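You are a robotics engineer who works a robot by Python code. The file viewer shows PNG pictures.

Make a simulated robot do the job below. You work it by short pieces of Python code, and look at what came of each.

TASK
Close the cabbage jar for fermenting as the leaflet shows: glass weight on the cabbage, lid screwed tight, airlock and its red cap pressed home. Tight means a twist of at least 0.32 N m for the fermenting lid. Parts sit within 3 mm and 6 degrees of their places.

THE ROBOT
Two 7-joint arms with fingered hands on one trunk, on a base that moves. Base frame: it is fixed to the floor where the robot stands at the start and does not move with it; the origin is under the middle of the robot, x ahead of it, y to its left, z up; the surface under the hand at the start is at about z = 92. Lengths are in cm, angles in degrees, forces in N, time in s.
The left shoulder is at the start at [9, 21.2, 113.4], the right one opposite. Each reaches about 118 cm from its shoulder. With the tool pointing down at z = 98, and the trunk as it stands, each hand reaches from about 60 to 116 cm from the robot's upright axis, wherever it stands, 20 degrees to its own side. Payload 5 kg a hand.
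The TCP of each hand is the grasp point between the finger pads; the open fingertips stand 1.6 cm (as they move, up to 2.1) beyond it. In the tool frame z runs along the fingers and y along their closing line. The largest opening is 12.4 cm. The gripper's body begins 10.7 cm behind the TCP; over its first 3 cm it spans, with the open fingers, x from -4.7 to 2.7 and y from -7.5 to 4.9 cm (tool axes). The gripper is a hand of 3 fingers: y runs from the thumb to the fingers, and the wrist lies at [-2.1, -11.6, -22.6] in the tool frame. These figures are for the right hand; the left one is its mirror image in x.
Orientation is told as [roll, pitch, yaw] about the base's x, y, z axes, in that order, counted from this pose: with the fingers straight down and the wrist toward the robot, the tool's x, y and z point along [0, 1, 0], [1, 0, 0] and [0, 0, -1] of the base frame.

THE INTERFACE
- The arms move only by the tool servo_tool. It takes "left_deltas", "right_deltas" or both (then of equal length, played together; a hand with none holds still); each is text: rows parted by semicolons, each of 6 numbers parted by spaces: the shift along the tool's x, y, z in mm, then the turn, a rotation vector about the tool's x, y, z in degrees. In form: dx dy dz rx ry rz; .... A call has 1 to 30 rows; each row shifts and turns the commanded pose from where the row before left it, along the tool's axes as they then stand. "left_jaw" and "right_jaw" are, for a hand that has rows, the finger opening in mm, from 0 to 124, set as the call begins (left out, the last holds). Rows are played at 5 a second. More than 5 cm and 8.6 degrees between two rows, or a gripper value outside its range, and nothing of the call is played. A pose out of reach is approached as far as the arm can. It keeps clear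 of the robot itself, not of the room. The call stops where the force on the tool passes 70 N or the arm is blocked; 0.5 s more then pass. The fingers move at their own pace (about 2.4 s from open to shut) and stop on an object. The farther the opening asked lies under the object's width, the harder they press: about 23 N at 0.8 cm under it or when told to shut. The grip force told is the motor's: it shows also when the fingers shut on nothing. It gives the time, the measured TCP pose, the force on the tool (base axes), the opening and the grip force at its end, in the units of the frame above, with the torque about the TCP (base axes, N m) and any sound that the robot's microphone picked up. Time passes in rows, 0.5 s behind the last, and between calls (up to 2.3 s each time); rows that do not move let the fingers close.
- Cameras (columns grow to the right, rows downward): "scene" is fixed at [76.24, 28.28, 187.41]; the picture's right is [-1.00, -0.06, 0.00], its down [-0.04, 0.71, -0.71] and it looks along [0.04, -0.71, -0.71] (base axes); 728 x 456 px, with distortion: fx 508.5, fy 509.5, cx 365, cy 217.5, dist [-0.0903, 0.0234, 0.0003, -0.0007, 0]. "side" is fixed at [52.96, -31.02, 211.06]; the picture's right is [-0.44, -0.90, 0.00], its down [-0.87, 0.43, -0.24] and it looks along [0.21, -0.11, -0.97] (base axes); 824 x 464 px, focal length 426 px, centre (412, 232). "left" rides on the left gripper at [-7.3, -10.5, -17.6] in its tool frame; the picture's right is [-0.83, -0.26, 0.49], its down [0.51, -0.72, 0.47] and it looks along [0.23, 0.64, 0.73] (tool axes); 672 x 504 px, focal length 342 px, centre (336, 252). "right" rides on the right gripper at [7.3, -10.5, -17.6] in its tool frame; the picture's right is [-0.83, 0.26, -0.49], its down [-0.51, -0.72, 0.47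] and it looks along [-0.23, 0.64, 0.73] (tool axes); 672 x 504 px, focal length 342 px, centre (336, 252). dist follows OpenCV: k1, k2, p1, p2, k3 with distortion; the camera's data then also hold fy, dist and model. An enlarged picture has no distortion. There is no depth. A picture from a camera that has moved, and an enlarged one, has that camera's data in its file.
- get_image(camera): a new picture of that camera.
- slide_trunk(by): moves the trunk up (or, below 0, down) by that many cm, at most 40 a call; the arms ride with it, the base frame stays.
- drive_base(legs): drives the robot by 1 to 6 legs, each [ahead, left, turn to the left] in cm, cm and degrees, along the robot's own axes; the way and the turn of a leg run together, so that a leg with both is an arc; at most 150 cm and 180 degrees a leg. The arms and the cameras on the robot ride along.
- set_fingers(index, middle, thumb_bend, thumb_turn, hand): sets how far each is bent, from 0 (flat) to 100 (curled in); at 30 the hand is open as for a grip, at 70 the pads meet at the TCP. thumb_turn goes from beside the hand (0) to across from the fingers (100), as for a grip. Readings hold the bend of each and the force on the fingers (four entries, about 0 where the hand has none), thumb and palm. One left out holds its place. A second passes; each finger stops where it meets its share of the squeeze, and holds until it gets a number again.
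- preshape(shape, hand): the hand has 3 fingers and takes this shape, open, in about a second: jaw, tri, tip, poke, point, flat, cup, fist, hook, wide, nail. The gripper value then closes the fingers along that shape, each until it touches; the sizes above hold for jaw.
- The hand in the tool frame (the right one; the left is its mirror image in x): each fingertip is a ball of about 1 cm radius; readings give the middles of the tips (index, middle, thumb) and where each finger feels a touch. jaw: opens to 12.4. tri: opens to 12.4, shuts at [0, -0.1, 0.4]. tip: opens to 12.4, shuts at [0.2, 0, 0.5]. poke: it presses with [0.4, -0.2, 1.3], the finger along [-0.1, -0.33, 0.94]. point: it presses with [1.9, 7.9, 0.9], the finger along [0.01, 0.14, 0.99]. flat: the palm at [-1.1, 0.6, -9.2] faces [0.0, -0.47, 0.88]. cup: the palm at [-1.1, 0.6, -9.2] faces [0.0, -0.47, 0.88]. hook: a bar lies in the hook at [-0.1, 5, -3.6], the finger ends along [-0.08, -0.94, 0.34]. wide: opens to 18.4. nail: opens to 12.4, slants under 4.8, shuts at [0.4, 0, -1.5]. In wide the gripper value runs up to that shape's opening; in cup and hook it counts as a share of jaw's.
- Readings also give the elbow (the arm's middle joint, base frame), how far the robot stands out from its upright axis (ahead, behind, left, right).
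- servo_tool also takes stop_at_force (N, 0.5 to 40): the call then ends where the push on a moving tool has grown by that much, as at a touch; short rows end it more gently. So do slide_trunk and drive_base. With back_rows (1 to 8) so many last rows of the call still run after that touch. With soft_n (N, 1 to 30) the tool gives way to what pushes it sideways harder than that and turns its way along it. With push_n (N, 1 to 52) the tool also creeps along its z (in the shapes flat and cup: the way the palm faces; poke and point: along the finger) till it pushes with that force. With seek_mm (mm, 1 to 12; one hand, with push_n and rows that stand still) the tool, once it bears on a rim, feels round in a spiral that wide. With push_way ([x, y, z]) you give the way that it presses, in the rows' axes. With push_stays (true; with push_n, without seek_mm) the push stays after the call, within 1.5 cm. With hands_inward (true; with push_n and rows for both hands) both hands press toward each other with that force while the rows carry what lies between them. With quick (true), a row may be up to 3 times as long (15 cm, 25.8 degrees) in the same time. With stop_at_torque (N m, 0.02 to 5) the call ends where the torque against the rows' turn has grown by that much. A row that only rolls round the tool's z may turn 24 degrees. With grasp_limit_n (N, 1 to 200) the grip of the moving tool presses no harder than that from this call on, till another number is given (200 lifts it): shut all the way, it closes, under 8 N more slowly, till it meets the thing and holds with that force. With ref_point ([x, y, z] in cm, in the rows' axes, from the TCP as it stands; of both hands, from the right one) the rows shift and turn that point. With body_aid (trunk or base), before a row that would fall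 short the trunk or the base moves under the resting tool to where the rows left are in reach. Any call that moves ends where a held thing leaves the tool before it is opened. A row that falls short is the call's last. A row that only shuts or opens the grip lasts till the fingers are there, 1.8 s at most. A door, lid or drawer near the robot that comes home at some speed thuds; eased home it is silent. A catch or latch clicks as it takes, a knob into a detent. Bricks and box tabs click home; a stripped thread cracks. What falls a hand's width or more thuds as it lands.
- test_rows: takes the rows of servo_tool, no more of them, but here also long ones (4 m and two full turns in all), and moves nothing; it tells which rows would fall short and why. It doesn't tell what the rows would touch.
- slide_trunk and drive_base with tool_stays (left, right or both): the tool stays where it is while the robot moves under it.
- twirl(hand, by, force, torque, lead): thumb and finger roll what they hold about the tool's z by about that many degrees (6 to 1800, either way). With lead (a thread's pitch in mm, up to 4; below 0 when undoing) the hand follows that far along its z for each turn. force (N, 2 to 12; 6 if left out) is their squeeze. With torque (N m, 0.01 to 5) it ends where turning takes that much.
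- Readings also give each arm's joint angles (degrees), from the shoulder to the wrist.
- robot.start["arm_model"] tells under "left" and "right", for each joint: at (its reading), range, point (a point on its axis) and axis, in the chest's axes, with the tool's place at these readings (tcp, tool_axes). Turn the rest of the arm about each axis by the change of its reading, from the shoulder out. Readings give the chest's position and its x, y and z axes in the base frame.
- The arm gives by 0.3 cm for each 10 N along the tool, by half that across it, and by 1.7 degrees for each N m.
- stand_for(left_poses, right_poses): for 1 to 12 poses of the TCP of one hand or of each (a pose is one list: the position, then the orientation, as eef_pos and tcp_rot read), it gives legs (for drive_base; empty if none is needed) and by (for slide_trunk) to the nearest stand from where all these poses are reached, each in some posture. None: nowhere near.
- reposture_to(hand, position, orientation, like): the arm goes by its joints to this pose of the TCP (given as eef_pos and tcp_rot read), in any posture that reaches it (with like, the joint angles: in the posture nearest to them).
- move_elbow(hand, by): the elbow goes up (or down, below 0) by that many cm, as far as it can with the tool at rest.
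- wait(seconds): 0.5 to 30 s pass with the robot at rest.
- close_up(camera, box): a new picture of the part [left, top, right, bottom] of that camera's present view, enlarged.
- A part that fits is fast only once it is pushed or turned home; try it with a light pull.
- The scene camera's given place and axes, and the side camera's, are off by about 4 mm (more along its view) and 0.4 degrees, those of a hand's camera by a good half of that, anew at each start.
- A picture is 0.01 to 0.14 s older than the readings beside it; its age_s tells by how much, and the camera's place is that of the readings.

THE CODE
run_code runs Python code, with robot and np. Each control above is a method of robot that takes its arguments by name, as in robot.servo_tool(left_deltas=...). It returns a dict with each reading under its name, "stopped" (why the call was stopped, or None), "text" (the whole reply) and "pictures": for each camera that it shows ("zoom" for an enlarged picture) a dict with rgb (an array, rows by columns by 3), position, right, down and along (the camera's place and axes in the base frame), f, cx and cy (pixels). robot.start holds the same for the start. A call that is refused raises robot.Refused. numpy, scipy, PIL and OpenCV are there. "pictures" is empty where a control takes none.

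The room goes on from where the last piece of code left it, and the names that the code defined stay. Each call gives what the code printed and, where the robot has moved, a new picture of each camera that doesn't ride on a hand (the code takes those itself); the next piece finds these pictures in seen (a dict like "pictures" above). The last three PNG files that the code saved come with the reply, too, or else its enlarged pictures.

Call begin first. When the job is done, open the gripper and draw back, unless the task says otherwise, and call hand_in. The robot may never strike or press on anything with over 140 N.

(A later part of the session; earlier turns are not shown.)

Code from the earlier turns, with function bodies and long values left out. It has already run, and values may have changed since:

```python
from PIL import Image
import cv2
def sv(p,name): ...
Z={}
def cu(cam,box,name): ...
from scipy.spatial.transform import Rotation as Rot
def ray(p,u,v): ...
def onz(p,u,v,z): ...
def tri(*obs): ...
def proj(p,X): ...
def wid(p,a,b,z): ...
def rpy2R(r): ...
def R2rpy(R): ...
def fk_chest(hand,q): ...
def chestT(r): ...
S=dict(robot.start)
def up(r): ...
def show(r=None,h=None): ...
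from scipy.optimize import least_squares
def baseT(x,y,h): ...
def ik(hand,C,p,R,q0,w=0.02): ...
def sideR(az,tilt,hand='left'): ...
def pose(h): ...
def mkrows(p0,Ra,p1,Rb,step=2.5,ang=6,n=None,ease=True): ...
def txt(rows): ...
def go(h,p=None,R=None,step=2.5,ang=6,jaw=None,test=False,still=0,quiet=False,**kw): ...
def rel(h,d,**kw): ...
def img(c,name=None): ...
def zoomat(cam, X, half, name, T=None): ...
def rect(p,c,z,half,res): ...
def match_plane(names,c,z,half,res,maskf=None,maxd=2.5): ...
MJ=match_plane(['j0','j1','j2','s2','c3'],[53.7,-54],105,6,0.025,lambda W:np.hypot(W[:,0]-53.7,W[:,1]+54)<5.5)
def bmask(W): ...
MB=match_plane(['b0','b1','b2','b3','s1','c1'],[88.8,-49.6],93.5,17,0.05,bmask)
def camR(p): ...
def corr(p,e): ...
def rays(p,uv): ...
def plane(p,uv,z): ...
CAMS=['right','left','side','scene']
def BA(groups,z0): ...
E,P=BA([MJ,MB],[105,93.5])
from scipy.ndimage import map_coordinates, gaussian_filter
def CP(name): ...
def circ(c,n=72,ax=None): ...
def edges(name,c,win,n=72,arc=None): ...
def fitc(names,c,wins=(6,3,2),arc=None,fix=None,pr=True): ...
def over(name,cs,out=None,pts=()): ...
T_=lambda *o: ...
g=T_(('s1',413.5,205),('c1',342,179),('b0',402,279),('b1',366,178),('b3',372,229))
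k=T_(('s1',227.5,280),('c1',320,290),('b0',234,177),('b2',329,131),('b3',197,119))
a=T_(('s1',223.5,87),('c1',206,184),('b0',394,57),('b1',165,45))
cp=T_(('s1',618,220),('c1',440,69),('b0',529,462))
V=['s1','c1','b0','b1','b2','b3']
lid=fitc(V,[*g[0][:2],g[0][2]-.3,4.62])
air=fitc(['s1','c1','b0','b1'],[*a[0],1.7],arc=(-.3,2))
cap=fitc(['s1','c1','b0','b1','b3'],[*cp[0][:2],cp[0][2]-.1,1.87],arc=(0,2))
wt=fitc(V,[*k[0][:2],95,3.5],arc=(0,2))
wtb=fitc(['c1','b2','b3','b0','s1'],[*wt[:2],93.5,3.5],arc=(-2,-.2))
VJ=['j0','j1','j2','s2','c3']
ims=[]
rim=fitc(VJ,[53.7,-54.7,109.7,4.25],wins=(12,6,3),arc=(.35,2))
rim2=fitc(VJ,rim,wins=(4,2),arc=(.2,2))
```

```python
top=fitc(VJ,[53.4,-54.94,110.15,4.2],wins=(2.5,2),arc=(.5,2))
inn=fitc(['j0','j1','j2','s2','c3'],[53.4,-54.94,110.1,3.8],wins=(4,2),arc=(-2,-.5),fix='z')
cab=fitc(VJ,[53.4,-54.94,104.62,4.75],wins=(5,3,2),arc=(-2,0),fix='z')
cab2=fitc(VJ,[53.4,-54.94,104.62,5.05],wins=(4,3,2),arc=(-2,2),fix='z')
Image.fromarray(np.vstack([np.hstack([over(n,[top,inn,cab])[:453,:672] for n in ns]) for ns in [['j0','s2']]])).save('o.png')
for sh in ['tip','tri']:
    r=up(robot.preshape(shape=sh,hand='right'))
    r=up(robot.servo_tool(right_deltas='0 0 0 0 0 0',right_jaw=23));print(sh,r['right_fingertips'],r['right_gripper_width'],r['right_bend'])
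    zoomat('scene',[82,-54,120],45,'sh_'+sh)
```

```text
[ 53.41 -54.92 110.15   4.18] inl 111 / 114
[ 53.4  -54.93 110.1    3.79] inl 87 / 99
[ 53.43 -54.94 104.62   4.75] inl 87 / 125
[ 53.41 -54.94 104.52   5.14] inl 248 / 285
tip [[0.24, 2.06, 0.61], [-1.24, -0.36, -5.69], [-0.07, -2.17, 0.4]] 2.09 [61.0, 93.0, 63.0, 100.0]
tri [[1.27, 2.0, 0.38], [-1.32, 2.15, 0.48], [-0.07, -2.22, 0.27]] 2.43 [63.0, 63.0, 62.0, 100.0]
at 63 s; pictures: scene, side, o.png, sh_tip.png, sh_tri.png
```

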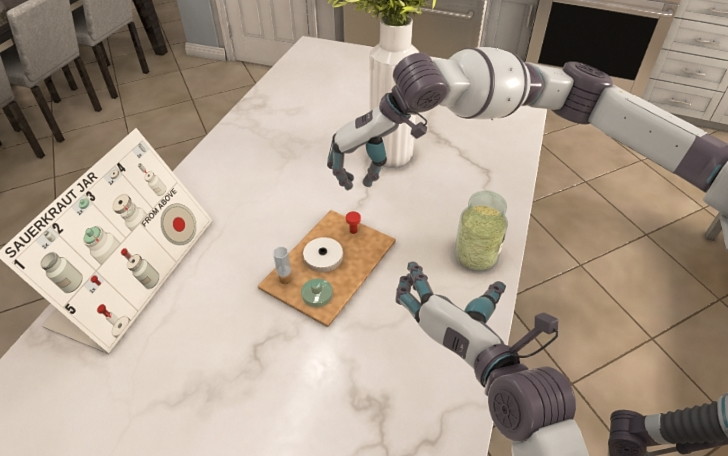

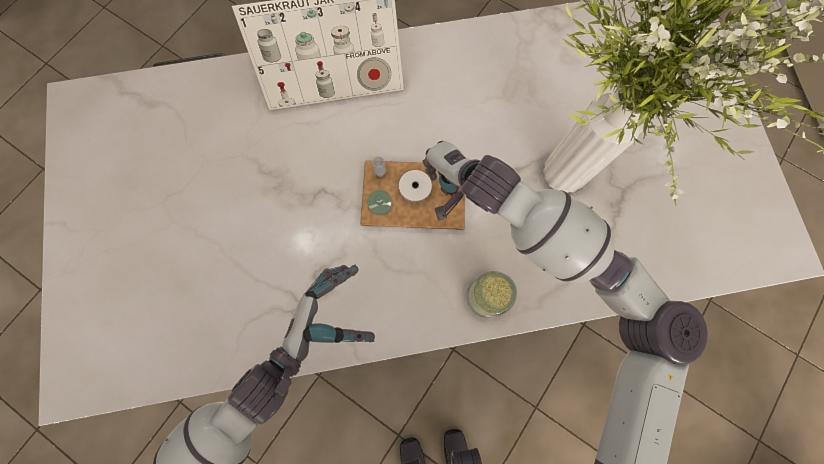

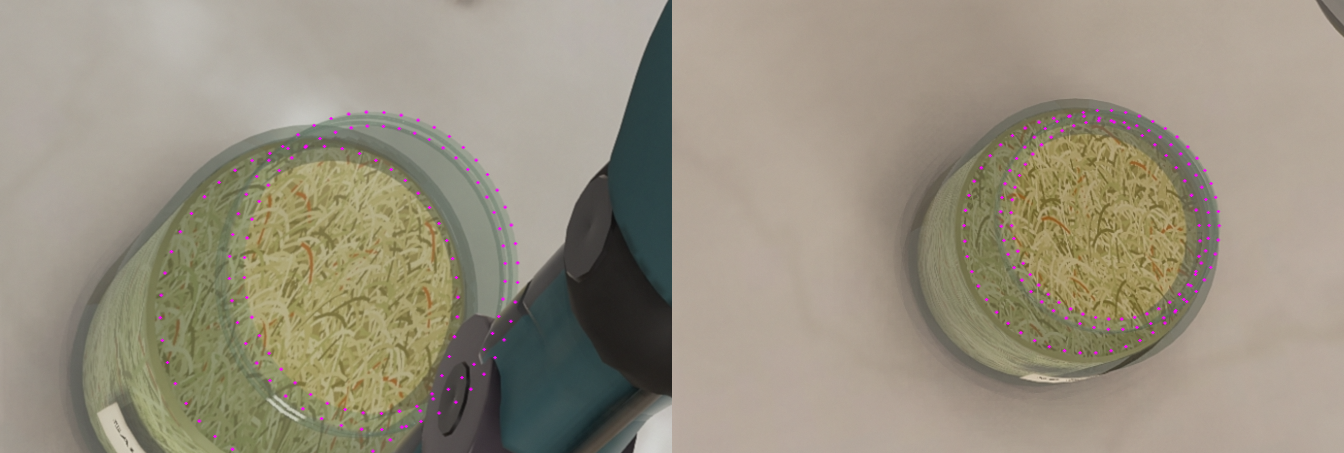

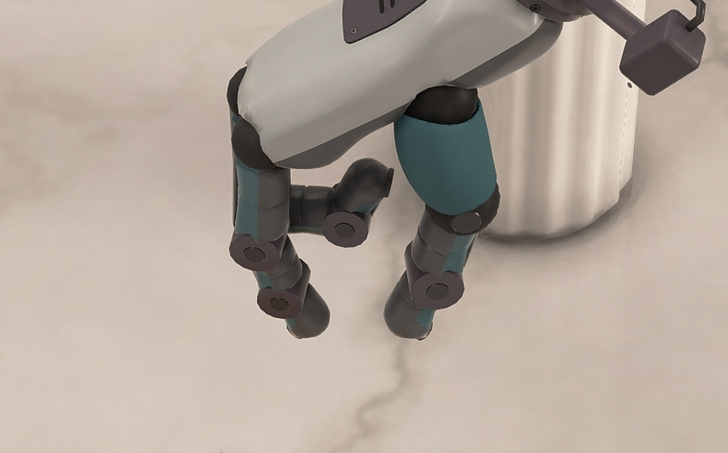

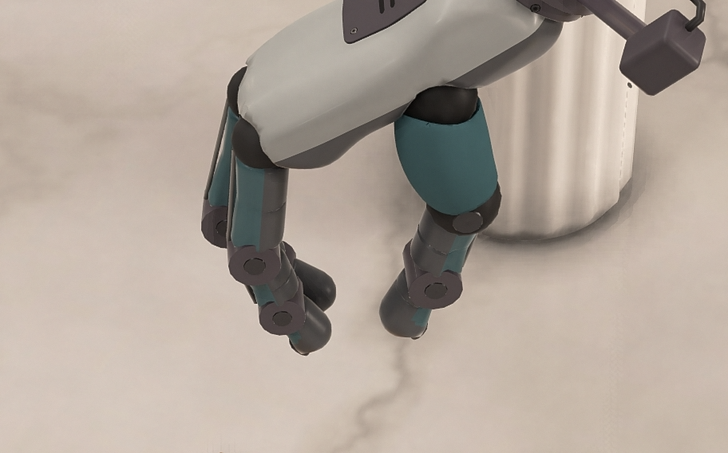

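```python
JC=np.array([53.41,-54.93])
def fine(h,p,R,tol=0.06,tola=0.3,n=3,**kw):
    for i in range(n):
        p0,Ra=pose(h);e=np.linalg.norm(p0-p);ea=np.degrees(np.linalg.norm(Rot.from_matrix(Ra.T@R).as_rotvec()))
        if e<tol and ea<tola:break
        r=go(h,p,R,quiet=True,still=1,**kw)
        if r['stopped']:break
    show(S,h)
_go=go
def go(h,p=None,R=None,step=2.5,ang=6,jaw=None,test=False,still=0,quiet=False,**kw):
    p0,Ra=pose(h); p=p0 if p is None else np.array(p,float); R=Ra if R is None else R
    rows=mkrows(p0,Ra,p,R,step,ang)+[np.zeros(6)]*still
    if test:
        r=robot.test_rows(**{h+'_deltas':txt(rows[:30])});print(r['text']);return r
    for i in range(0,len(rows),30):
        a={h+'_deltas':txt(rows[i:i+30])}
        if jaw is not None:a[h+'_jaw']=jaw
        r=up(robot.servo_tool(**a,**kw))
        if r['stopped']: break
    if not quiet: show(r,h)
    extra=[l for l in r['text'].split('\n') if not l.startswith(('left_','right_','time','trunk travel','robot x','stands out','chest ')) and 'joints allow' not in l]
    if extra: print('  >>',extra)
    return r
def tips(h='right'):
    p,R=pose(h);return p+np.array(S[h+'_fingertips'])@R.T
Rw=rpy2R([0,0,35])
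pw=np.array([90.74,-40.15,0])-Rw@np.array([-.03,.15,0])
go('right',[pw[0]-1,pw[1],110],Rw,jaw=40,quiet=True)
go('right',[pw[0],pw[1],100],Rw,step=1.5,quiet=True)
fine('right',np.array([pw[0],pw[1],100]),Rw)
zoomat('right',[90.7,-40.1,98],90,'w0');zoomat('scene',[90.7,-40.1,98],38,'w1')
over('w0',[wt,[*wt[:2],97.1,1.15]],'w0.png',pts=tips());over('w1',[wt,[*wt[:2],97.1,1.15]],'w1.png',pts=tips());
```

```text
stopped None t 69.9
right pos [90.75, -40.05, 99.86] rot [0.1, 0.1, 35.1] F [-0.1, 0.3, 0.5] T [-0.04, 0.0, 0.01] w 4.03 g 0.1
   q [106.4, 18.8, -73.8, 62.2, 82.4, -60.6, -11.1] elb [41.24, -63.93, 117.88] ff [0.1, 0.0, 0.0, 0.1, 0.0, 0.1] tips [[1.15, 3.03, 0.47], [-1.22, 3.01, 0.54], [0.06, -3.03, 0.3]]
at 70 s; pictures: scene, side, w0.png, w1.png
```

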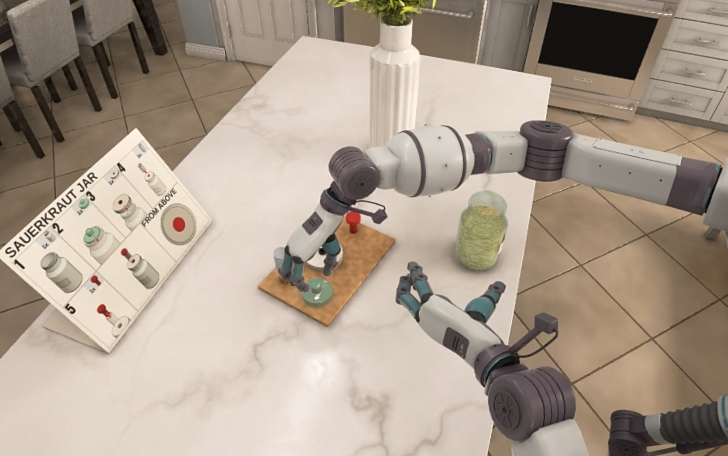

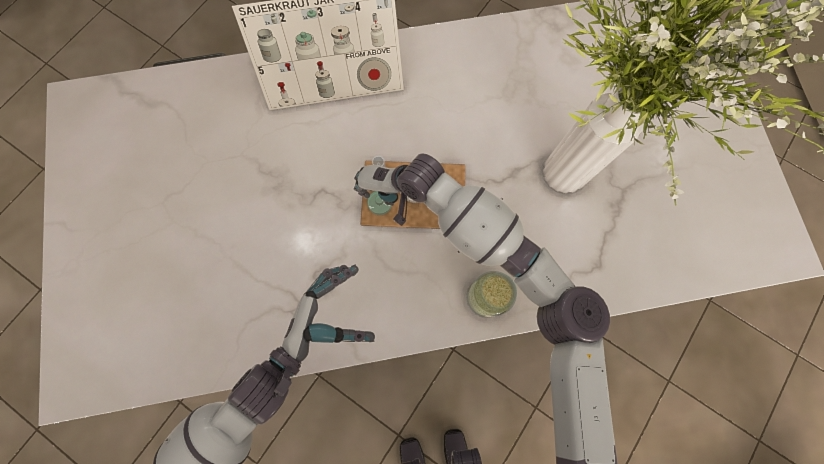

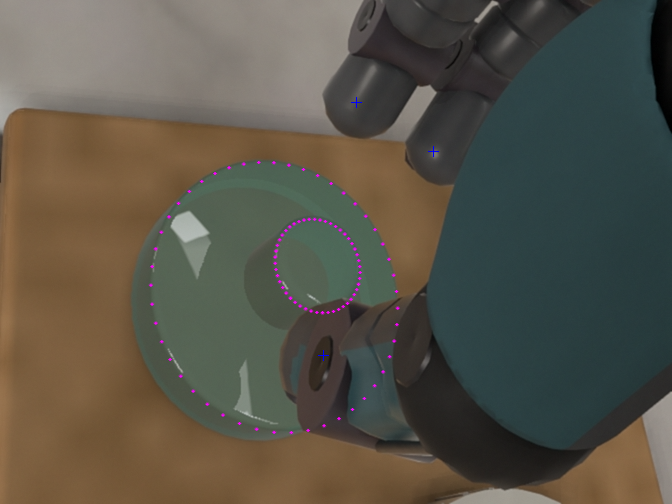

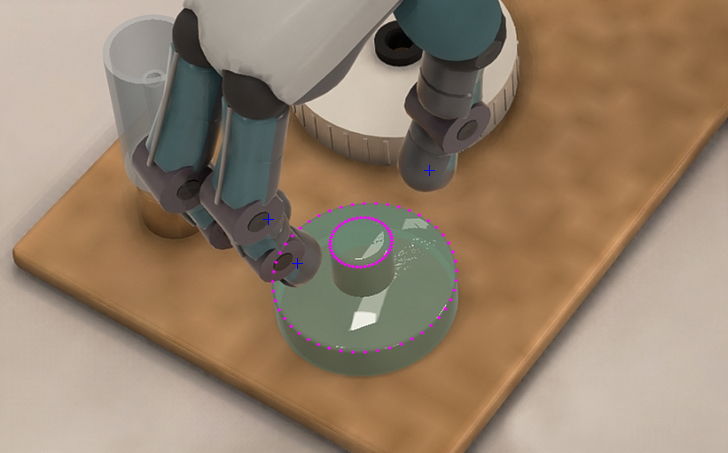

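```python
tgt=np.array([pw[0],pw[1],99.5])
for i in range(4):
    r=go('right',tgt,Rw,quiet=True,still=2);print(np.round(pose('right')[0]-tgt,2),S['right_tcp_rot'])
for i in range(2):
    r=up(robot.wait(seconds=0.5));print('wait',np.round(pose('right')[0]-tgt,2),S['right_tcp_rot'])
for i in range(2):
    r=up(robot.servo_tool(right_deltas='0 0 0 0 0 0'));print('zero',np.round(pose('right')[0]-tgt,2),S['right_tcp_rot'])
```

```text
[ 0.09 -0.05  0.03] [0.1, 0.2, 35.0]
[-0.13 -0.04  0.11] [-0.1, -0.4, 35.0]
[-0.11  0.    0.04] [0.0, 0.0, 35.0]
[ 0.24 -0.05  0.05] [0.0, 0.0, 35.0]
wait [ 0.23 -0.04  0.06] [0.0, 0.0, 35.0]
wait [ 0.23 -0.05  0.06] [0.0, 0.0, 35.0]
zero [ 0.23 -0.05  0.06] [0.0, 0.0, 35.0]
zero [ 0.23 -0.05  0.06] [0.0, 0.0, 35.0]
at 75 s; pictures: scene, side
```

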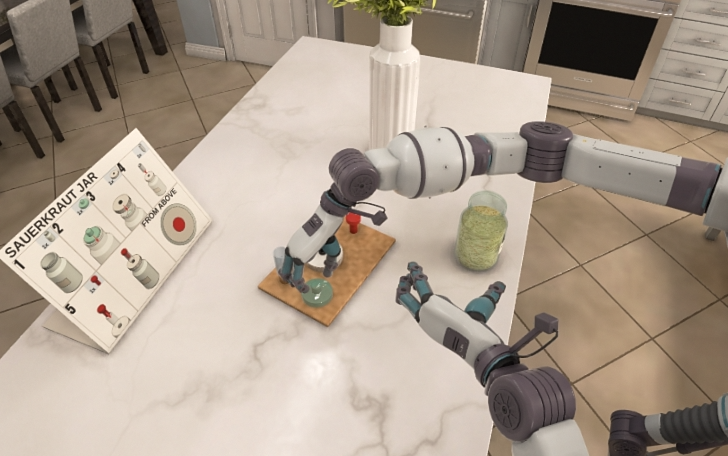

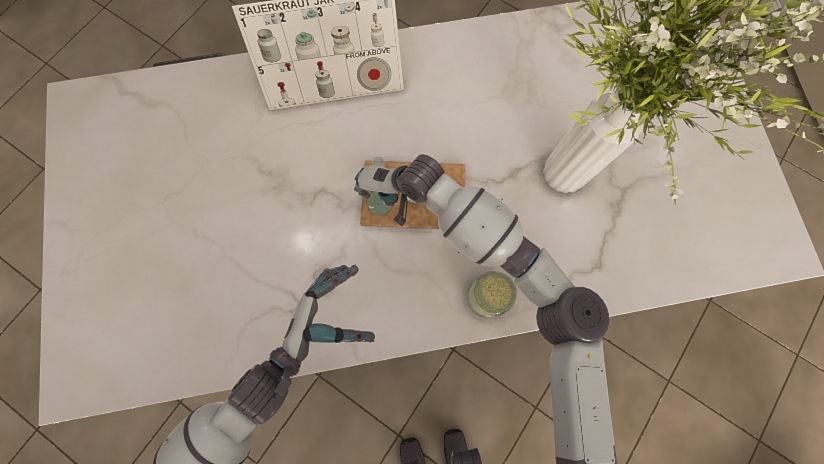

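```python
CMD={h:pose(h) for h in['left','right']}
CMD['right']=(tgt+np.array([.15,-.03,.05]),Rw)
def anchor(h): CMD[h]=pose(h)
def mv(h,p=None,R=None,step=2.5,ang=6,jaw=None,still=0,quiet=False,alpha=.3,n=None,**kw):
    p0,Ra=CMD[h]; p=p0 if p is None else np.array(p,float); R=Ra if R is None else R
    rows=mkrows(p0,Ra,p,R,step,ang,n=n,ease=n is None)+[np.zeros(6)]*still
    for i in range(0,len(rows),30):
        a={h+'_deltas':txt(rows[i:i+30])}
        if jaw is not None:a[h+'_jaw']=jaw
        r=up(robot.servo_tool(**a,**kw))
        if r['stopped']: break
    pm,Rm=pose(h)
    if r['stopped'] or np.linalg.norm(pm-p)>.6 or 'push_n' in kw or 'soft_n' in kw: anchor(h)
    else: CMD[h]=(p+alpha*(pm-p),R@Rot.from_rotvec(alpha*Rot.from_matrix(R.T@Rm).as_rotvec()).as_matrix())
    if not quiet: show(r,h)
    extra=[l for l in r['text'].split('\n') if not l.startswith(('left_','right_','time','trunk travel','robot x','stands out','chest ')) and 'joints allow' not in l]
    if extra: print('  >>',extra)
    return r
def dv(h,d,R=None,**kw): return mv(h,CMD[h][0]+np.array(d,float),R,**kw)
def intool(name,X):
    p,R=Z[name]['pose'];return np.round(R.T@(np.array(X[:3])-p),2)
# shift the right camera 0.17 cm along the tool z, as the fingertips in the scene picture suggest
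Rt=Z['w0']['pose'][1];dzc=camR(Z['w0']).T@Rt@np.array([0,0,.17]);E['right'][:3]+=dzc
for c,nm in[('side','s1'),('scene','c1')]:E[c][:3]+=camR(Z[nm]).T@np.array([0,0,-.17])
for v in P:P[v]['position']=P[v]['position']+np.array([0,0,-.17])
for c in[lid,air,cap,wt,wtb,top,inn,cab,rim2]:c[2]-=.17
zoomat('right',[90.7,-40.1,98],90,'w0')
c=fitc(['w0'],wt,arc=(-.2,2),fix='r',wins=(8,4,2));print('vs model',np.round(c-wt,2),'in tool',intool('w0',c))
c=fitc(['w0'],wt,arc=(-.2,2),fix='rz',wins=(8,4,2));print('vs model',np.round(c-wt,2),'in tool',intool('w0',c))
over('w0',[c],'w0.png',pts=tips());
```

```text
[ 90.69 -40.03  94.92   3.48] inl 30 / 31
vs model [-0.06  0.12  0.11 -0.  ] in tool [0.27 0.01 4.64]
[ 90.77 -40.02  94.82   3.48] inl 33 / 33
vs model [0.02 0.14 0.   0.  ] in tool [0.24 0.09 4.74]
at 75 s; pictures: w0.png
```

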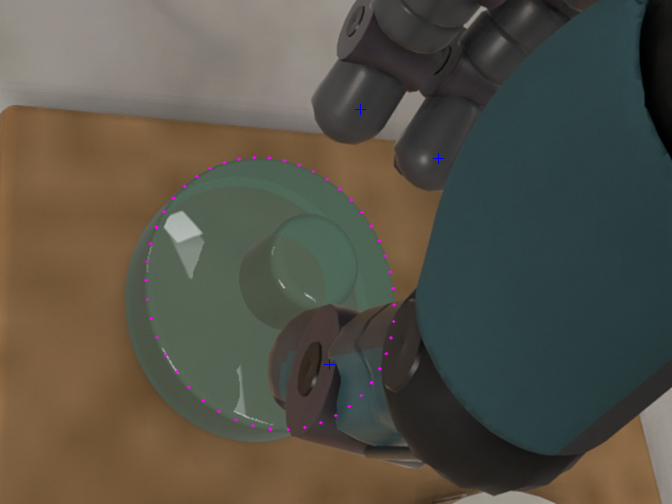

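```python
for n in ['j0','j1','j2','b0','b1','b2','b3','w0']:
    p,R=Z[n]['pose'];print(n,np.round(R.T@(Z[n]['position']-p),2),np.round(R.T@Z[n]['along'],4),np.round(R.T@Z[n]['right'],4))
r=robot.get_image(camera='right');print(r.keys(),r['text'])
```

```text
j0 [  7.28 -10.35 -17.57] [-0.2309  0.6423  0.7309] [-0.8303  0.2616 -0.4922]
j1 [  7.28 -10.49 -17.57] [-0.2316  0.6411  0.7317] [-0.8313  0.2602 -0.4912]
j2 [  7.33 -10.38 -17.51] [-0.2342  0.6399  0.7318] [-0.8298  0.2607 -0.4936]
b0 [  7.26 -10.43 -17.62] [-0.2298  0.6422  0.7313] [-0.8311  0.2616 -0.4908]
b1 [  7.33 -10.47 -17.59] [-0.2331  0.6407  0.7315] [-0.8305  0.2601 -0.4926]
b2 [  7.16 -10.35 -17.58] [-0.2334  0.6382  0.7336] [-0.8303  0.2619 -0.492 ]
b3 [  7.36 -10.47 -17.59] [-0.2308  0.6413  0.7317] [-0.8304  0.2622 -0.4917]
w0 [  7.41 -10.39 -17.61] [-0.2295  0.6404  0.733 ] [-0.8306  0.2638 -0.4905]
dict_keys(['stopped', 'text', 'taken', 'pictures']) taken
at 75 s; pictures: none, as the robot has not moved
```

```python
ns=['j0','j1','j2','b0','b1','b2','b3','w0']
TC={}
TC['right']=(np.mean([Z[n]['pose'][1].T@(Z[n]['position']-Z[n]['pose'][0]) for n in ns],0),Rot.from_matrix([Z[n]['pose'][1].T@camR(Z[n]) for n in ns]).mean().as_matrix())
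M=np.diag([-1.,1,1]);TC['left']=(M@TC['right'][0],M@TC['right'][1]@M)
def tp(name):
    z=Z[name];t,Rc=TC[z['cam']];R=Rot.from_matrix(camR(z)@Rc.T).as_matrix();return z['position']-R@t,R
def intool(name,X):
    p,R=tp(name);return np.round(R.T@(np.array(X[:3])-p),2)
def tipsin(name):
    p,R=tp(name);return p+np.array(S[Z[name]['cam']+'_fingertips'])@R.T
print(tp('w0')[0],R2rpy(tp('w0')[1]),intool('w0',c))
e=intool('w0',c)-np.array([-.03,.15,0]);e[2]=0
d=Rw@e;print(d)
mv('right',[*(CMD['right'][0]+d)[:2],96.8],Rw,step=1,still=1,stop_at_force=4)
zoomat('right',[90.7,-40.1,97],80,'w0');zoomat('scene',[90.7,-40.1,98],38,'w1')
c=fitc(['w0'],wt,arc=(-.2,2),fix='rz',wins=(8,4,2));print('vs model',np.round(c-wt,2),'in tool',intool('w0',c),tp('w0')[0])
over('w0',[c],'w0.png',pts=tipsin('w0'));over('w1',[wt,[*wt[:2],96.93,1.15]],'w1.png',pts=tipsin('w0'));
```

```text
[ 90.76110738 -40.12411381  99.5689317 ] [ 0.07011086  0.06757453 35.11701141] [0.08 0.07 4.75]
[-0.12862557  0.04422061  0.        ]
stopped None t 76.1
right pos [90.61, -40.21, 96.57] rot [0.0, 0.0, 35.0] F [0.3, 0.8, 0.4] T [0.01, -0.02, -0.01] w 4.03 g 0.0
   q [104.1, 18.8, -73.8, 62.1, 81.2, -58.9, -11.6] elb [41.16, -63.9, 115.99] ff [0.0, 0.0, 0.0, 0.0, 0.0, 0.0] tips [[1.15, 3.03, 0.47], [-1.22, 3.01, 0.54], [0.06, -3.03, 0.3]]
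[ 90.88 -40.01  94.82   3.48] inl 16 / 16
vs model [0.13 0.15 0.   0.  ] in tool [-0.    0.2   1.88] [ 90.71237906 -40.1239706   96.70264171]
at 76 s; pictures: scene, side, w0.png, w1.png
```

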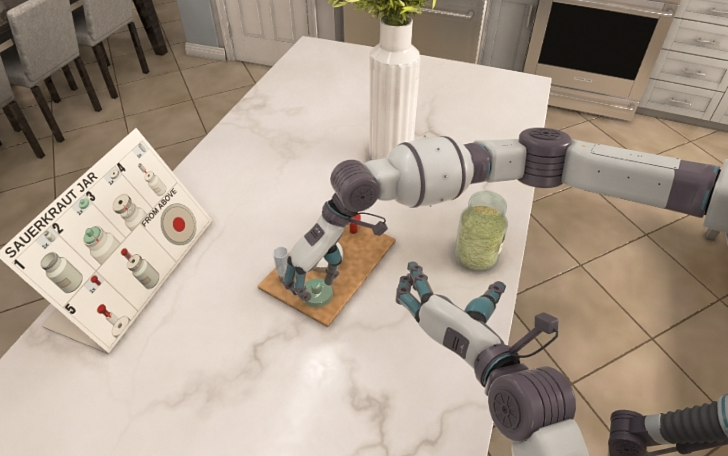

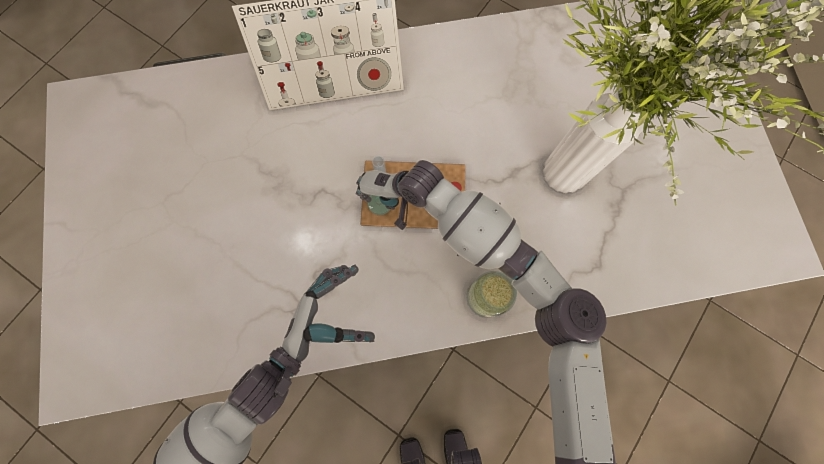

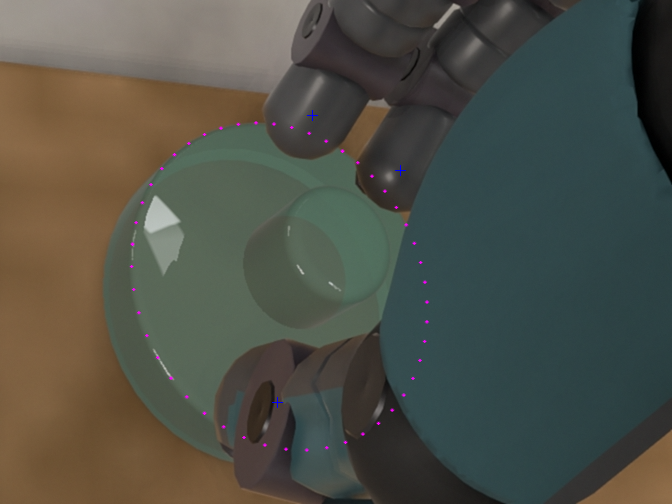

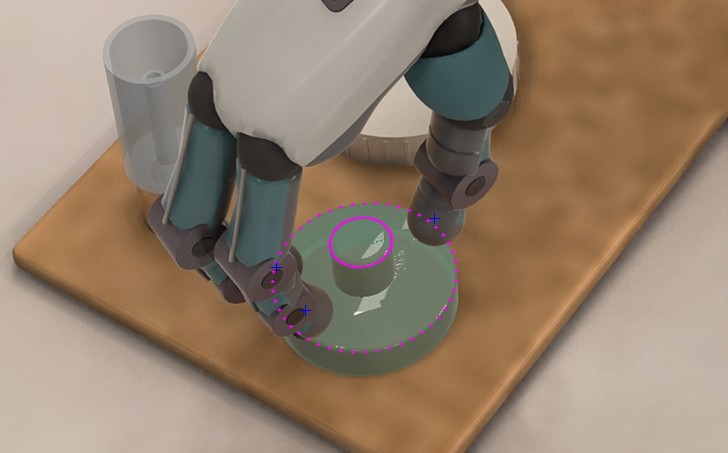

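```python
r=up(robot.servo_tool(right_deltas='0 0 0 0 0 0;0 0 0 0 0 0',right_jaw=0,grasp_limit_n=12));show(r,'right')
r=up(robot.wait(seconds=0.6));show(r,'right')
dv('right',[0,0,2.5],step=.6,still=3)
zoomat('right',[90.7,-40.1,99],80,'w0');zoomat('scene',[90.7,-40.1,99],38,'w1')
c=fitc(['w0','w1'],wt+[0,0,2.5,0],arc=(-.2,2),fix='r',wins=(8,4,2));print('in tool',intool('w0',c),tp('w0')[0])
cb=fitc(['w0','w1'],wtb+[0,0,2.5,0],arc=(-2,-.2),fix='r',wins=(8,4,2));print('in tool',intool('w0',cb))
over('w0',[c,cb],'w0.png',pts=tipsin('w0'));over('w1',[c,cb],'w1.png',pts=tipsin('w0'));
```

```text
stopped None t 78.0
right pos [90.63, -40.23, 96.77] rot [0.1, 0.1, 35.1] F [0.0, -0.2, -0.3] T [0.03, -0.03, 0.01] w 1.43 g 8.6
   q [104.1, 18.8, -73.8, 62.1, 81.2, -58.9, -11.6] elb [40.97, -64.21, 116.15] ff [4.1, 5.0, 0.1, 0.0, 8.2, 0.0] tips [[1.24, 1.6, 0.49], [-1.19, 1.48, 0.52], [0.07, -1.96, 0.29]]
stopped None t 78.6
right pos [90.64, -40.21, 96.78] rot [0.1, 0.0, 35.1] F [0.0, -0.1, 1.7] T [0.06, -0.04, 0.03] w 1.35 g 9.3
   q [104.1, 18.8, -73.7, 62.1, 81.2, -58.9, -11.7] elb [40.97, -64.21, 116.15] ff [4.1, 4.9, 0.0, 0.0, 8.6, 0.1] tips [[1.25, 1.44, 0.48], [-1.3, 1.48, 0.44], [0.07, -1.96, 0.29]]
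stopped None t 80.7
right pos [90.68, -40.15, 99.22] rot [0.1, 0.1, 35.0] F [-0.7, -0.4, -1.9] T [-0.03, 0.02, 0.03] w 1.24 g 12.0
   q [105.4, 18.8, -72.9, 62.5, 81.4, -60.7, -11.1] elb [41.09, -63.86, 117.13] ff [4.7, 5.9, 0.0, 0.1, 11.2, 0.0] tips [[1.21, 1.59, 0.42], [-1.3, 1.48, 0.44], [0.17, -1.97, 0.4]]
[ 90.75 -40.1   97.25   3.48] inl 36 / 41
in tool [-0.05  0.13  1.96] [ 90.61739265 -40.14031028  99.20910199]
[ 90.71 -40.08  95.73   3.5 ] inl 46 / 59
in tool [-0.02  0.11  3.48]
at 81 s; pictures: scene, side, w0.png, w1.png
```

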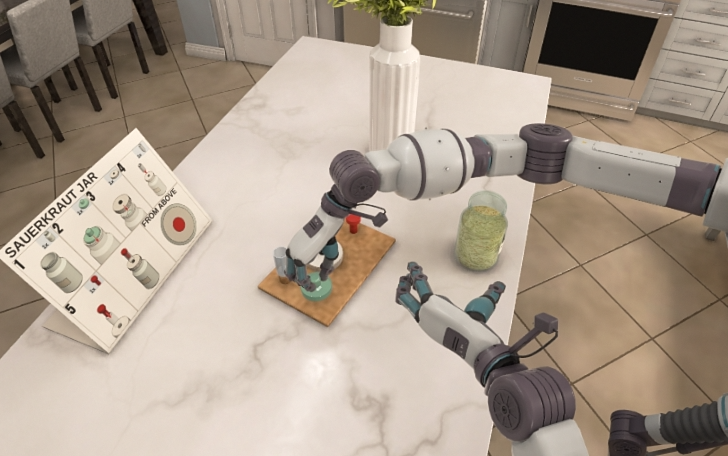

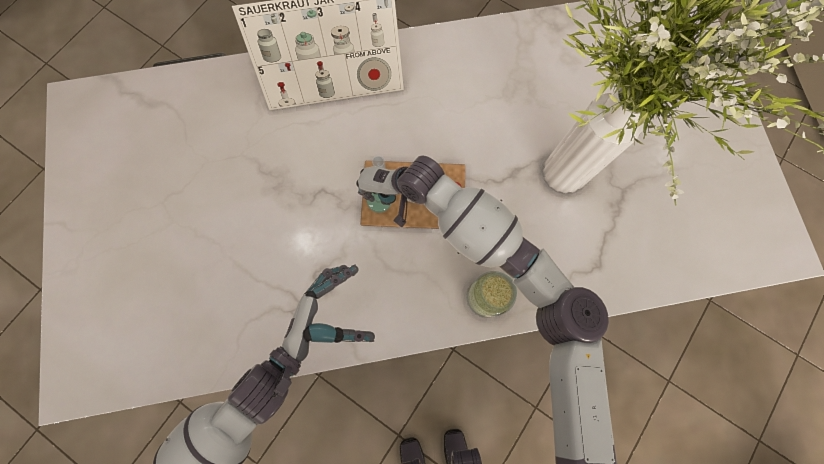

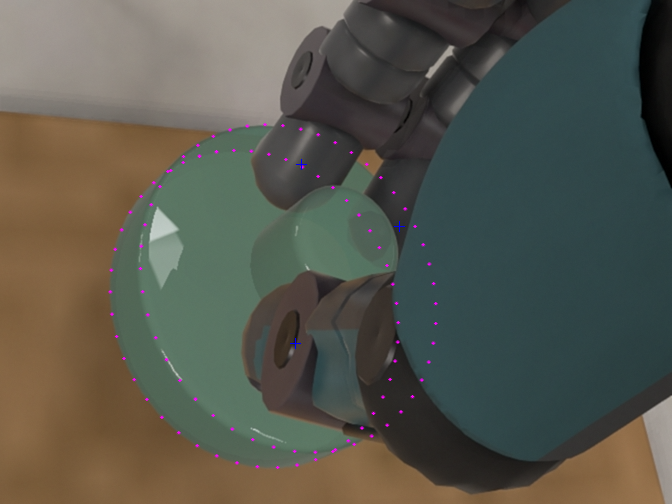

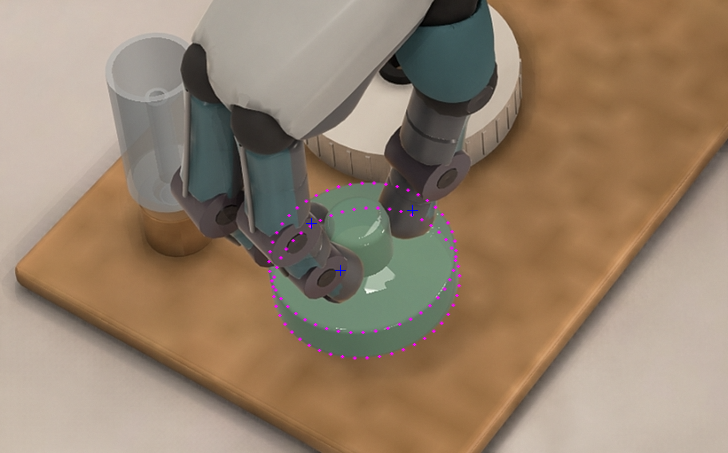

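```python
RL=sideR(-100,15)
anchor('left');mv('left',[57.5,-32,106],RL,step=2)
dv('right',[0,0,19],step=1.5,quiet=True)
R1=rpy2R([0,0,5]);wo=np.array([-.03,.12,0])
pj=np.r_[JC,0]-R1@wo
mv('right',[pj[0],pj[1],118],R1,step=2,quiet=True)
mv('right',[pj[0],pj[1],114.8],R1,step=1,still=2)
zoomat('right',[*JC,110],100,'w0');zoomat('scene',[*JC,110],42,'w1');zoomat('left',[*JC,108],110,'l0')
```

```text
stopped None t 83.4
left pos [57.54, -32.1, 106.08] rot [-74.8, -0.1, -10.1] F [0.7, 0.2, 1.0] T [0.03, -0.02, 0.01] w 12.38 g 0.0
   q [50.5, 54.2, -38.5, 135.2, 33.8, -31.4, 106.9] elb [36.27, 32.81, 99.18] ff [0.0, 0.0, 0.0, 0.0, 0.0, 0.0] tips [[-0.87, 7.02, 0.39], [1.55, 7.19, 0.51], [-0.01, -7.15, 0.18]]
stopped None t 93.3
right pos [53.4, -54.78, 114.77] rot [-0.1, -0.2, 5.0] F [0.3, 0.0, -1.7] T [0.0, 0.0, -0.01] w 1.3 g 12.2
   q [112.9, 66.0, -68.5, 128.3, 75.7, -77.2, 42.0] elb [10.34, -86.8, 124.91] ff [4.9, 7.7, 0.0, 0.1, 10.8, 0.0] tips [[1.21, 1.49, 0.48], [-1.17, 1.49, 0.52], [-0.05, -1.84, 0.38]]
at 93 s; pictures: scene, side, w0.png, w1.png, l0.png
```

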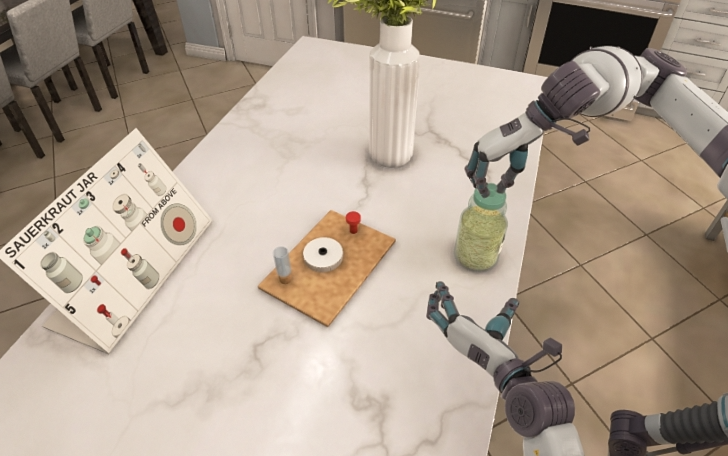

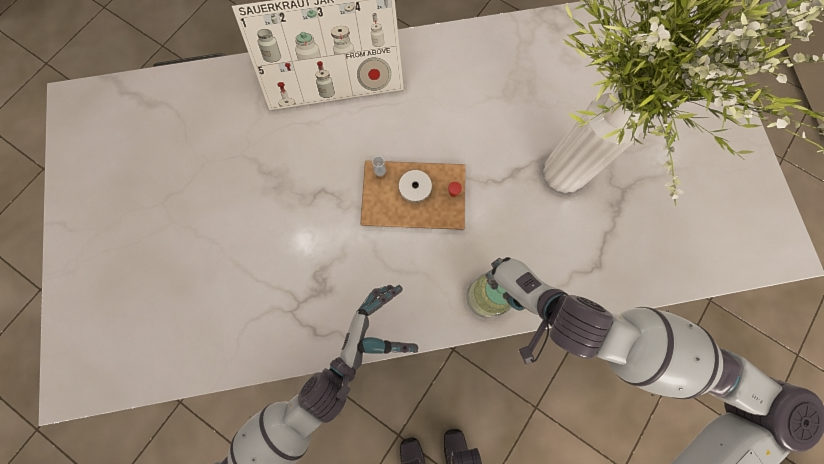

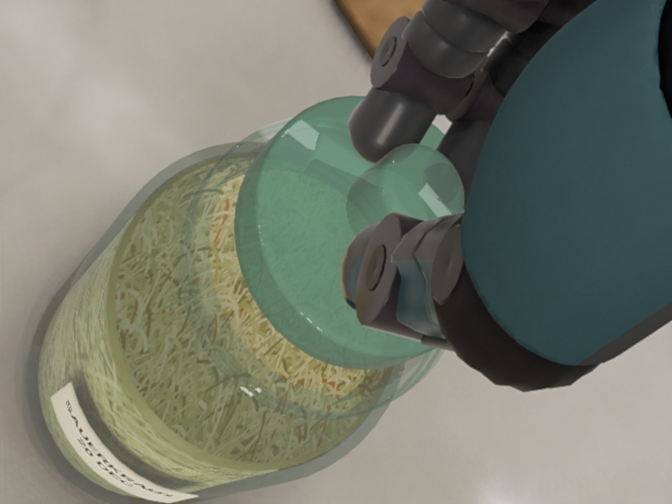

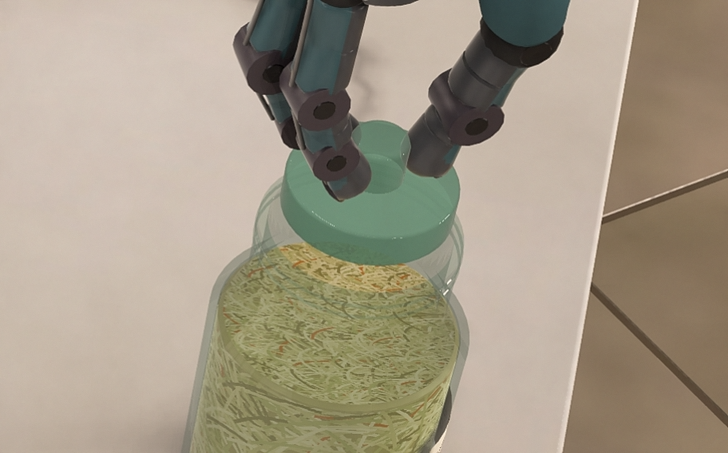

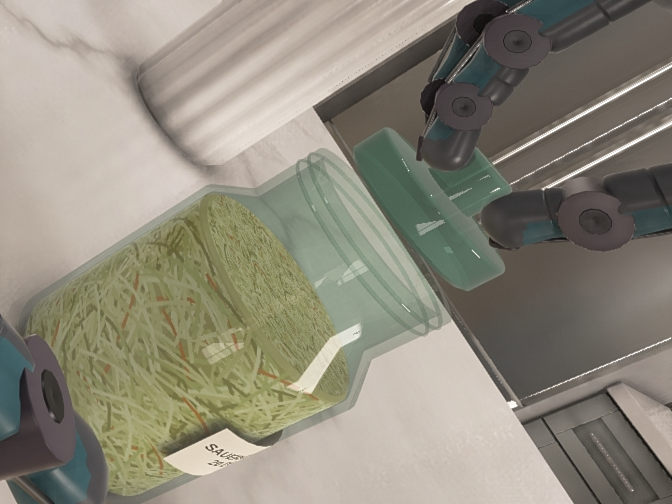

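```python
def upright(name,X,half=(8,6),res=0.025,cs=(),pts=(),out=None,grid=False):
    # re-render on the vertical plane through X that faces the camera
    p=CP(name);X=np.array(X,float);d=X-np.array(p['position']);d[2]=0;d/=np.linalg.norm(d);rt=np.array([d[1],-d[0],0])
    nx,ny=int(2*half[0]/res),int(2*half[1]/res)
    a=(np.arange(nx)-nx/2+.5)*res;b=-(np.arange(ny)-ny/2+.5)*res;A,B=np.meshgrid(a,b)
    W=X+A.reshape(-1,1)*rt+B.reshape(-1,1)*np.array([0,0,1.]);uv=proj(p,W).astype(np.float32).reshape(ny,nx,2)
    src=over(name,cs,pts=pts)
    im=cv2.remap(src,uv[...,0]-.5,uv[...,1]-.5,cv2.INTER_CUBIC)
    if grid:
        for k in range(-int(half[0]),int(half[0])+1):
            x=int(nx/2+k/res);cv2.line(im,(x,0),(x,ny if k==0 else 10),(255,255,0),1)
        for z in range(int(X[2]-half[1])+1,int(X[2]+half[1])+1):
            y=int(ny/2-(z-X[2])/res);cv2.line(im,(0,y),(14,y),(255,255,0),1);cv2.putText(im,str(z),(16,y+4),0,.4,(255,255,0),1)
    if out:Image.fromarray(im).save(out)
    return im
z=114.8
for n in['w0','w1','l0']:
    print(n)
    a=fitc([n],cab2,wins=(8,4,2),fix='rz');b=fitc([n],[*JC,z-3.48,3.5],arc=(-2,-.1),fix='r',wins=(8,4,2))
cb=fitc(['w0','w1'],[*JC,z-3.48,3.5],arc=(-2,-.1),fix='r',wins=(8,4,2));ct=fitc(['w0','w1'],[*JC,z-1.96,3.48],arc=(-.1,2),fix='r',wins=(8,4,2))
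Image.fromarray(np.hstack([over(n,[cb,ct,top,cab2])[:453,:672] for n in['w0','w1']])).save('o.png')
upright('l0',[*JC,110],half=(8,8),res=.02,cs=[top,cab2,cb],out='u.png',grid=True);
```

```text
w0
[ 53.44 -55.01 104.52   5.12] inl 51 / 57
[ 53.48 -54.87 111.45   3.5 ] inl 30 / 32
w1
[ 53.54 -54.46 104.52   5.14] inl 31 / 52
[ 53.3  -55.33 110.78   3.5 ] inl 30 / 33
l0
[ 53.28 -54.34 104.52   5.14] inl 14 / 54
[ 53.72 -55.91 111.13   3.5 ] inl 6 / 22
[ 53.54 -54.9  111.28   3.5 ] inl 38 / 49
[ 53.44 -54.85 112.91   3.48] inl 27 / 44
at 93 s; pictures: o.png, u.png
```

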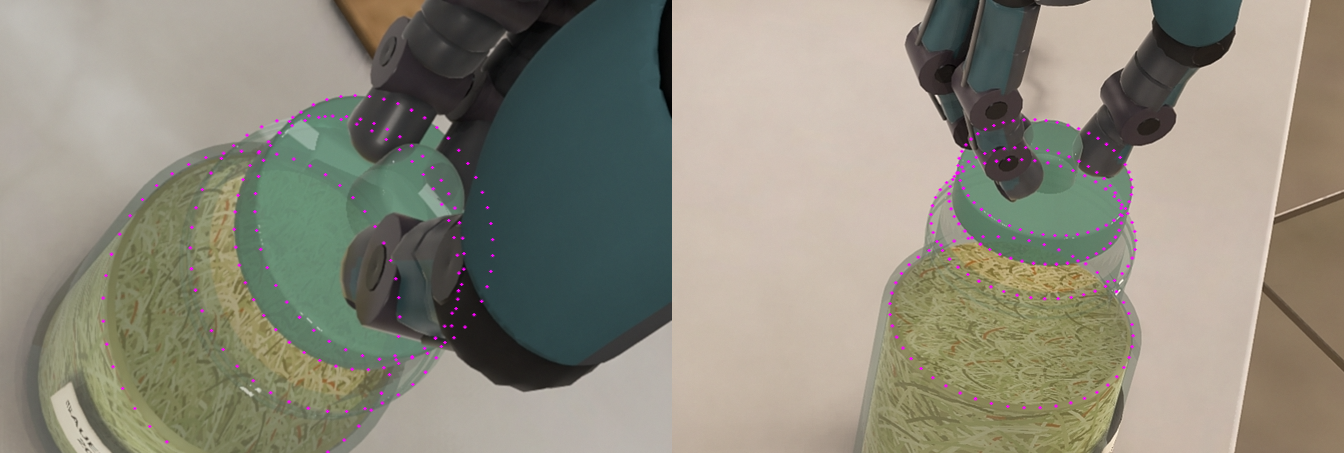

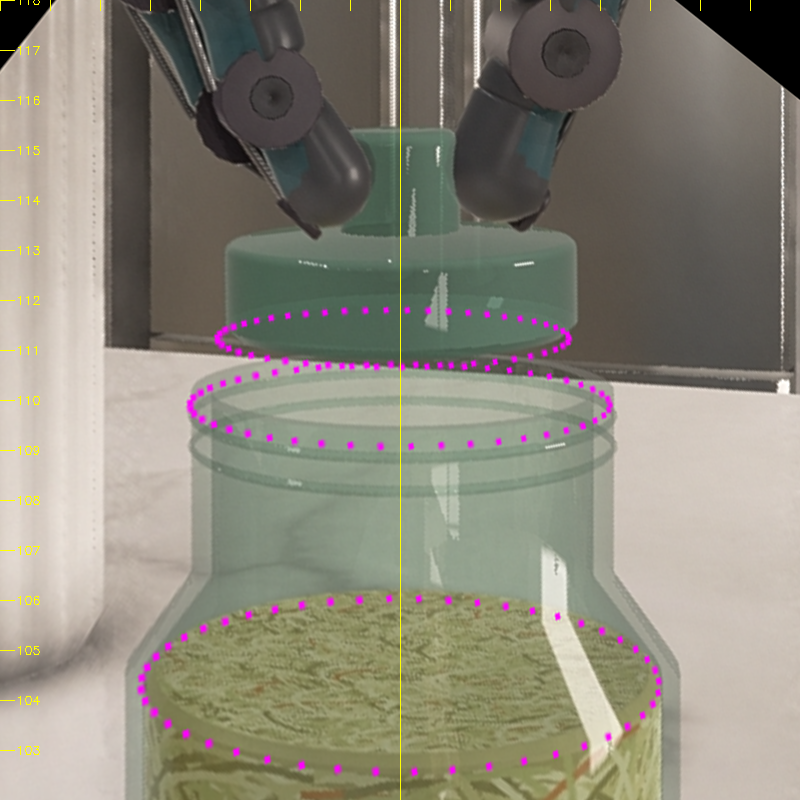

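```python
dv('right',[0,-.07,0],quiet=True,alpha=0)
dv('right',[0,0,-4.3],step=.3,still=3,stop_at_force=2.5,alpha=0)
zoomat('right',[*JC,108],100,'w0');zoomat('left',[*JC,108],90,'l0')
upright('l0',[*JC,109],half=(8,7),res=.02,out='u.png',grid=True);
```

```text
stopped None t 97.9
right pos [53.27, -55.03, 110.48] rot [0.0, -0.2, 5.0] F [-0.6, -0.6, -3.0] T [0.01, -0.02, 0.05] w 1.29 g 11.7
   q [110.1, 67.2, -71.3, 129.5, 71.6, -73.5, 42.8] elb [9.72, -86.91, 123.77] ff [4.2, 6.6, 0.0, 0.0, 10.2, 0.1] tips [[1.21, 1.49, 0.48], [-1.23, 1.43, 0.5], [0.09, -2.02, 0.42]]
at 98 s; pictures: scene, side, w0.png, l0.png, u.png
```

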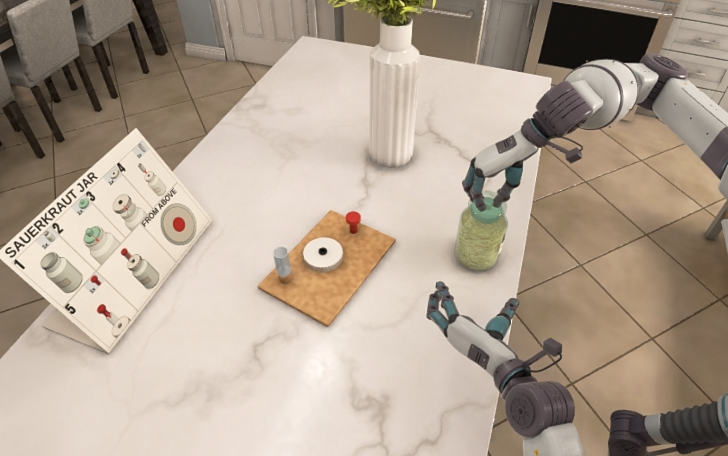

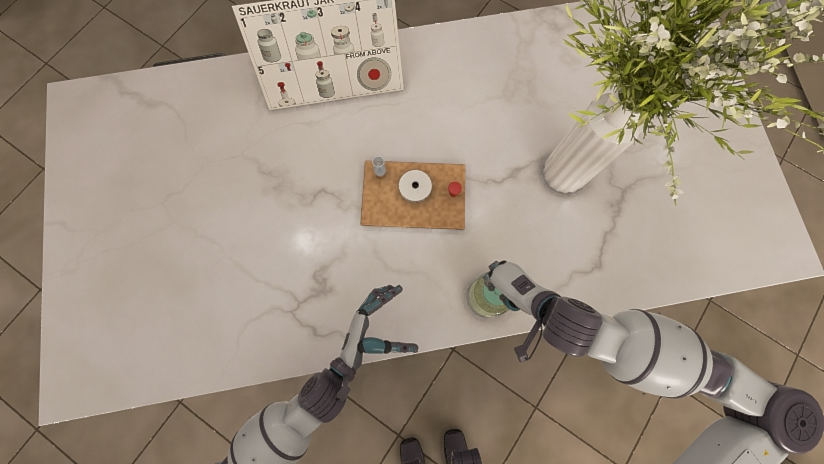

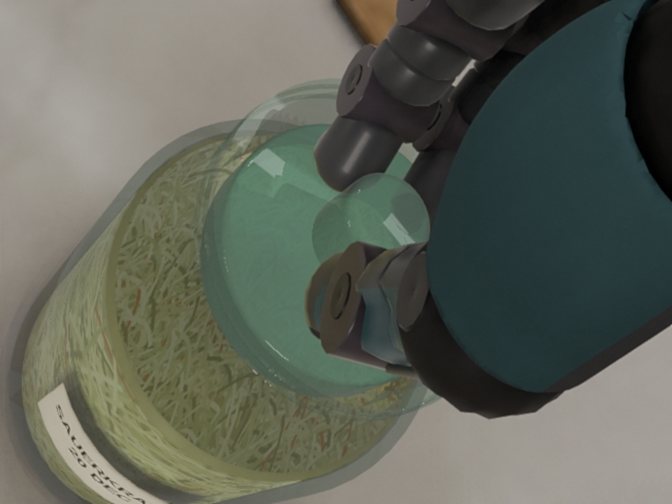

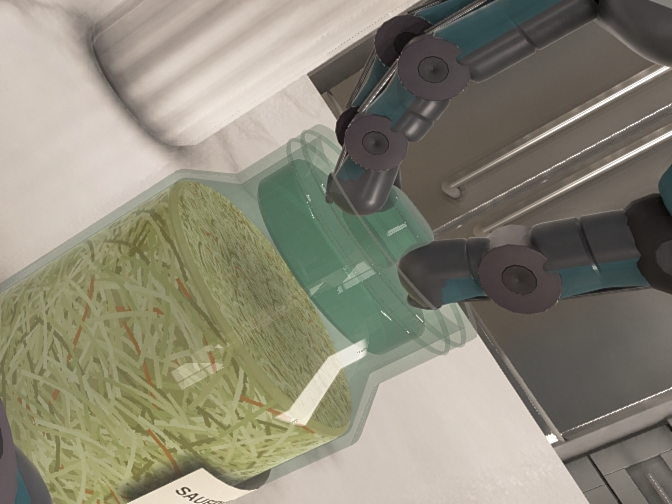

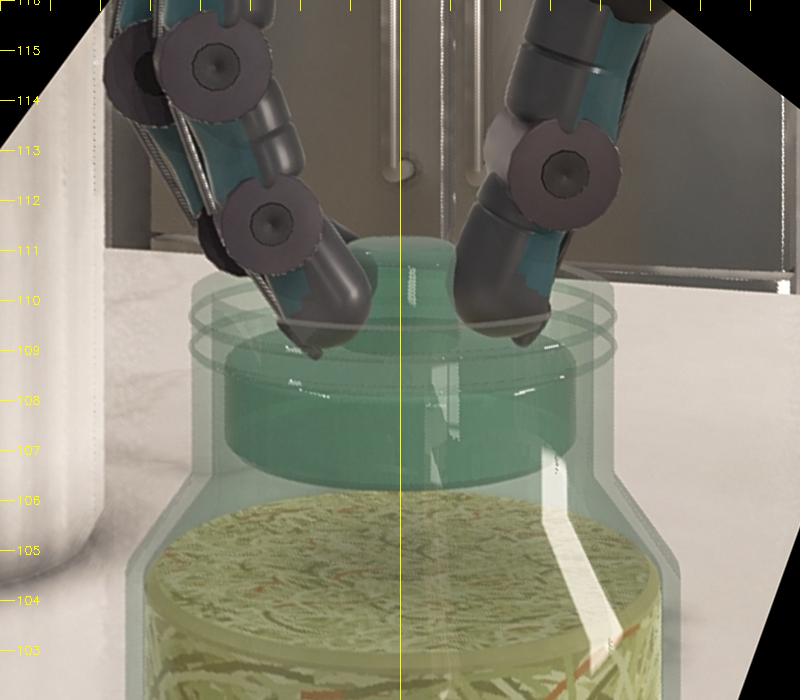

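```python
before=CMD['right']
dv('right',[0,0,-2.5],step=.1,still=0,stop_at_force=2,alpha=0)
r=up(robot.wait(seconds=.6));show(r,'right')
zoomat('left',[*JC,108],90,'l0')
upright('l0',[*JC,109],half=(8,7),res=.02,out='u.png',grid=True);
```

```text
stopped stopped in row 4 (right hand): the force on the tool changed by as much as was asked; the commanded pose now lies on the row's line, as far along as the tool got t 99.3
right pos [53.36, -55.0, 110.2] rot [-0.1, -0.2, 5.0] F [-0.5, 0.0, -1.5] T [-0.02, 0.01, -0.02] w 1.29 g 12.0
   q [109.9, 67.3, -71.3, 129.6, 71.4, -73.4, 42.8] elb [9.58, -86.89, 123.88] ff [4.3, 6.7, 0.0, 0.0, 10.3, 0.0] tips [[1.21, 1.49, 0.48], [-1.3, 1.39, 0.44], [0.09, -2.02, 0.42]]
  >> ["stopped in row 4 (right hand): the force on the tool changed by as much as was asked; the commanded pose now lies on the row's line, as far along as the tool got"]
stopped None t 99.9
right pos [53.37, -54.99, 110.21] rot [-0.1, -0.2, 5.0] F [0.4, 0.6, -0.8] T [-0.02, 0.0, -0.01] w 1.32 g 12.0
   q [109.9, 67.3, -71.3, 129.6, 71.5, -73.4, 42.8] elb [9.58, -86.89, 123.88] ff [4.2, 5.9, 0.0, 0.1, 10.4, 0.0] tips [[1.21, 1.49, 0.48], [-1.3, 1.39, 0.44], [-0.04, -1.9, 0.3]]
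at 100 s; pictures: scene, side, l0.png, u.png
```

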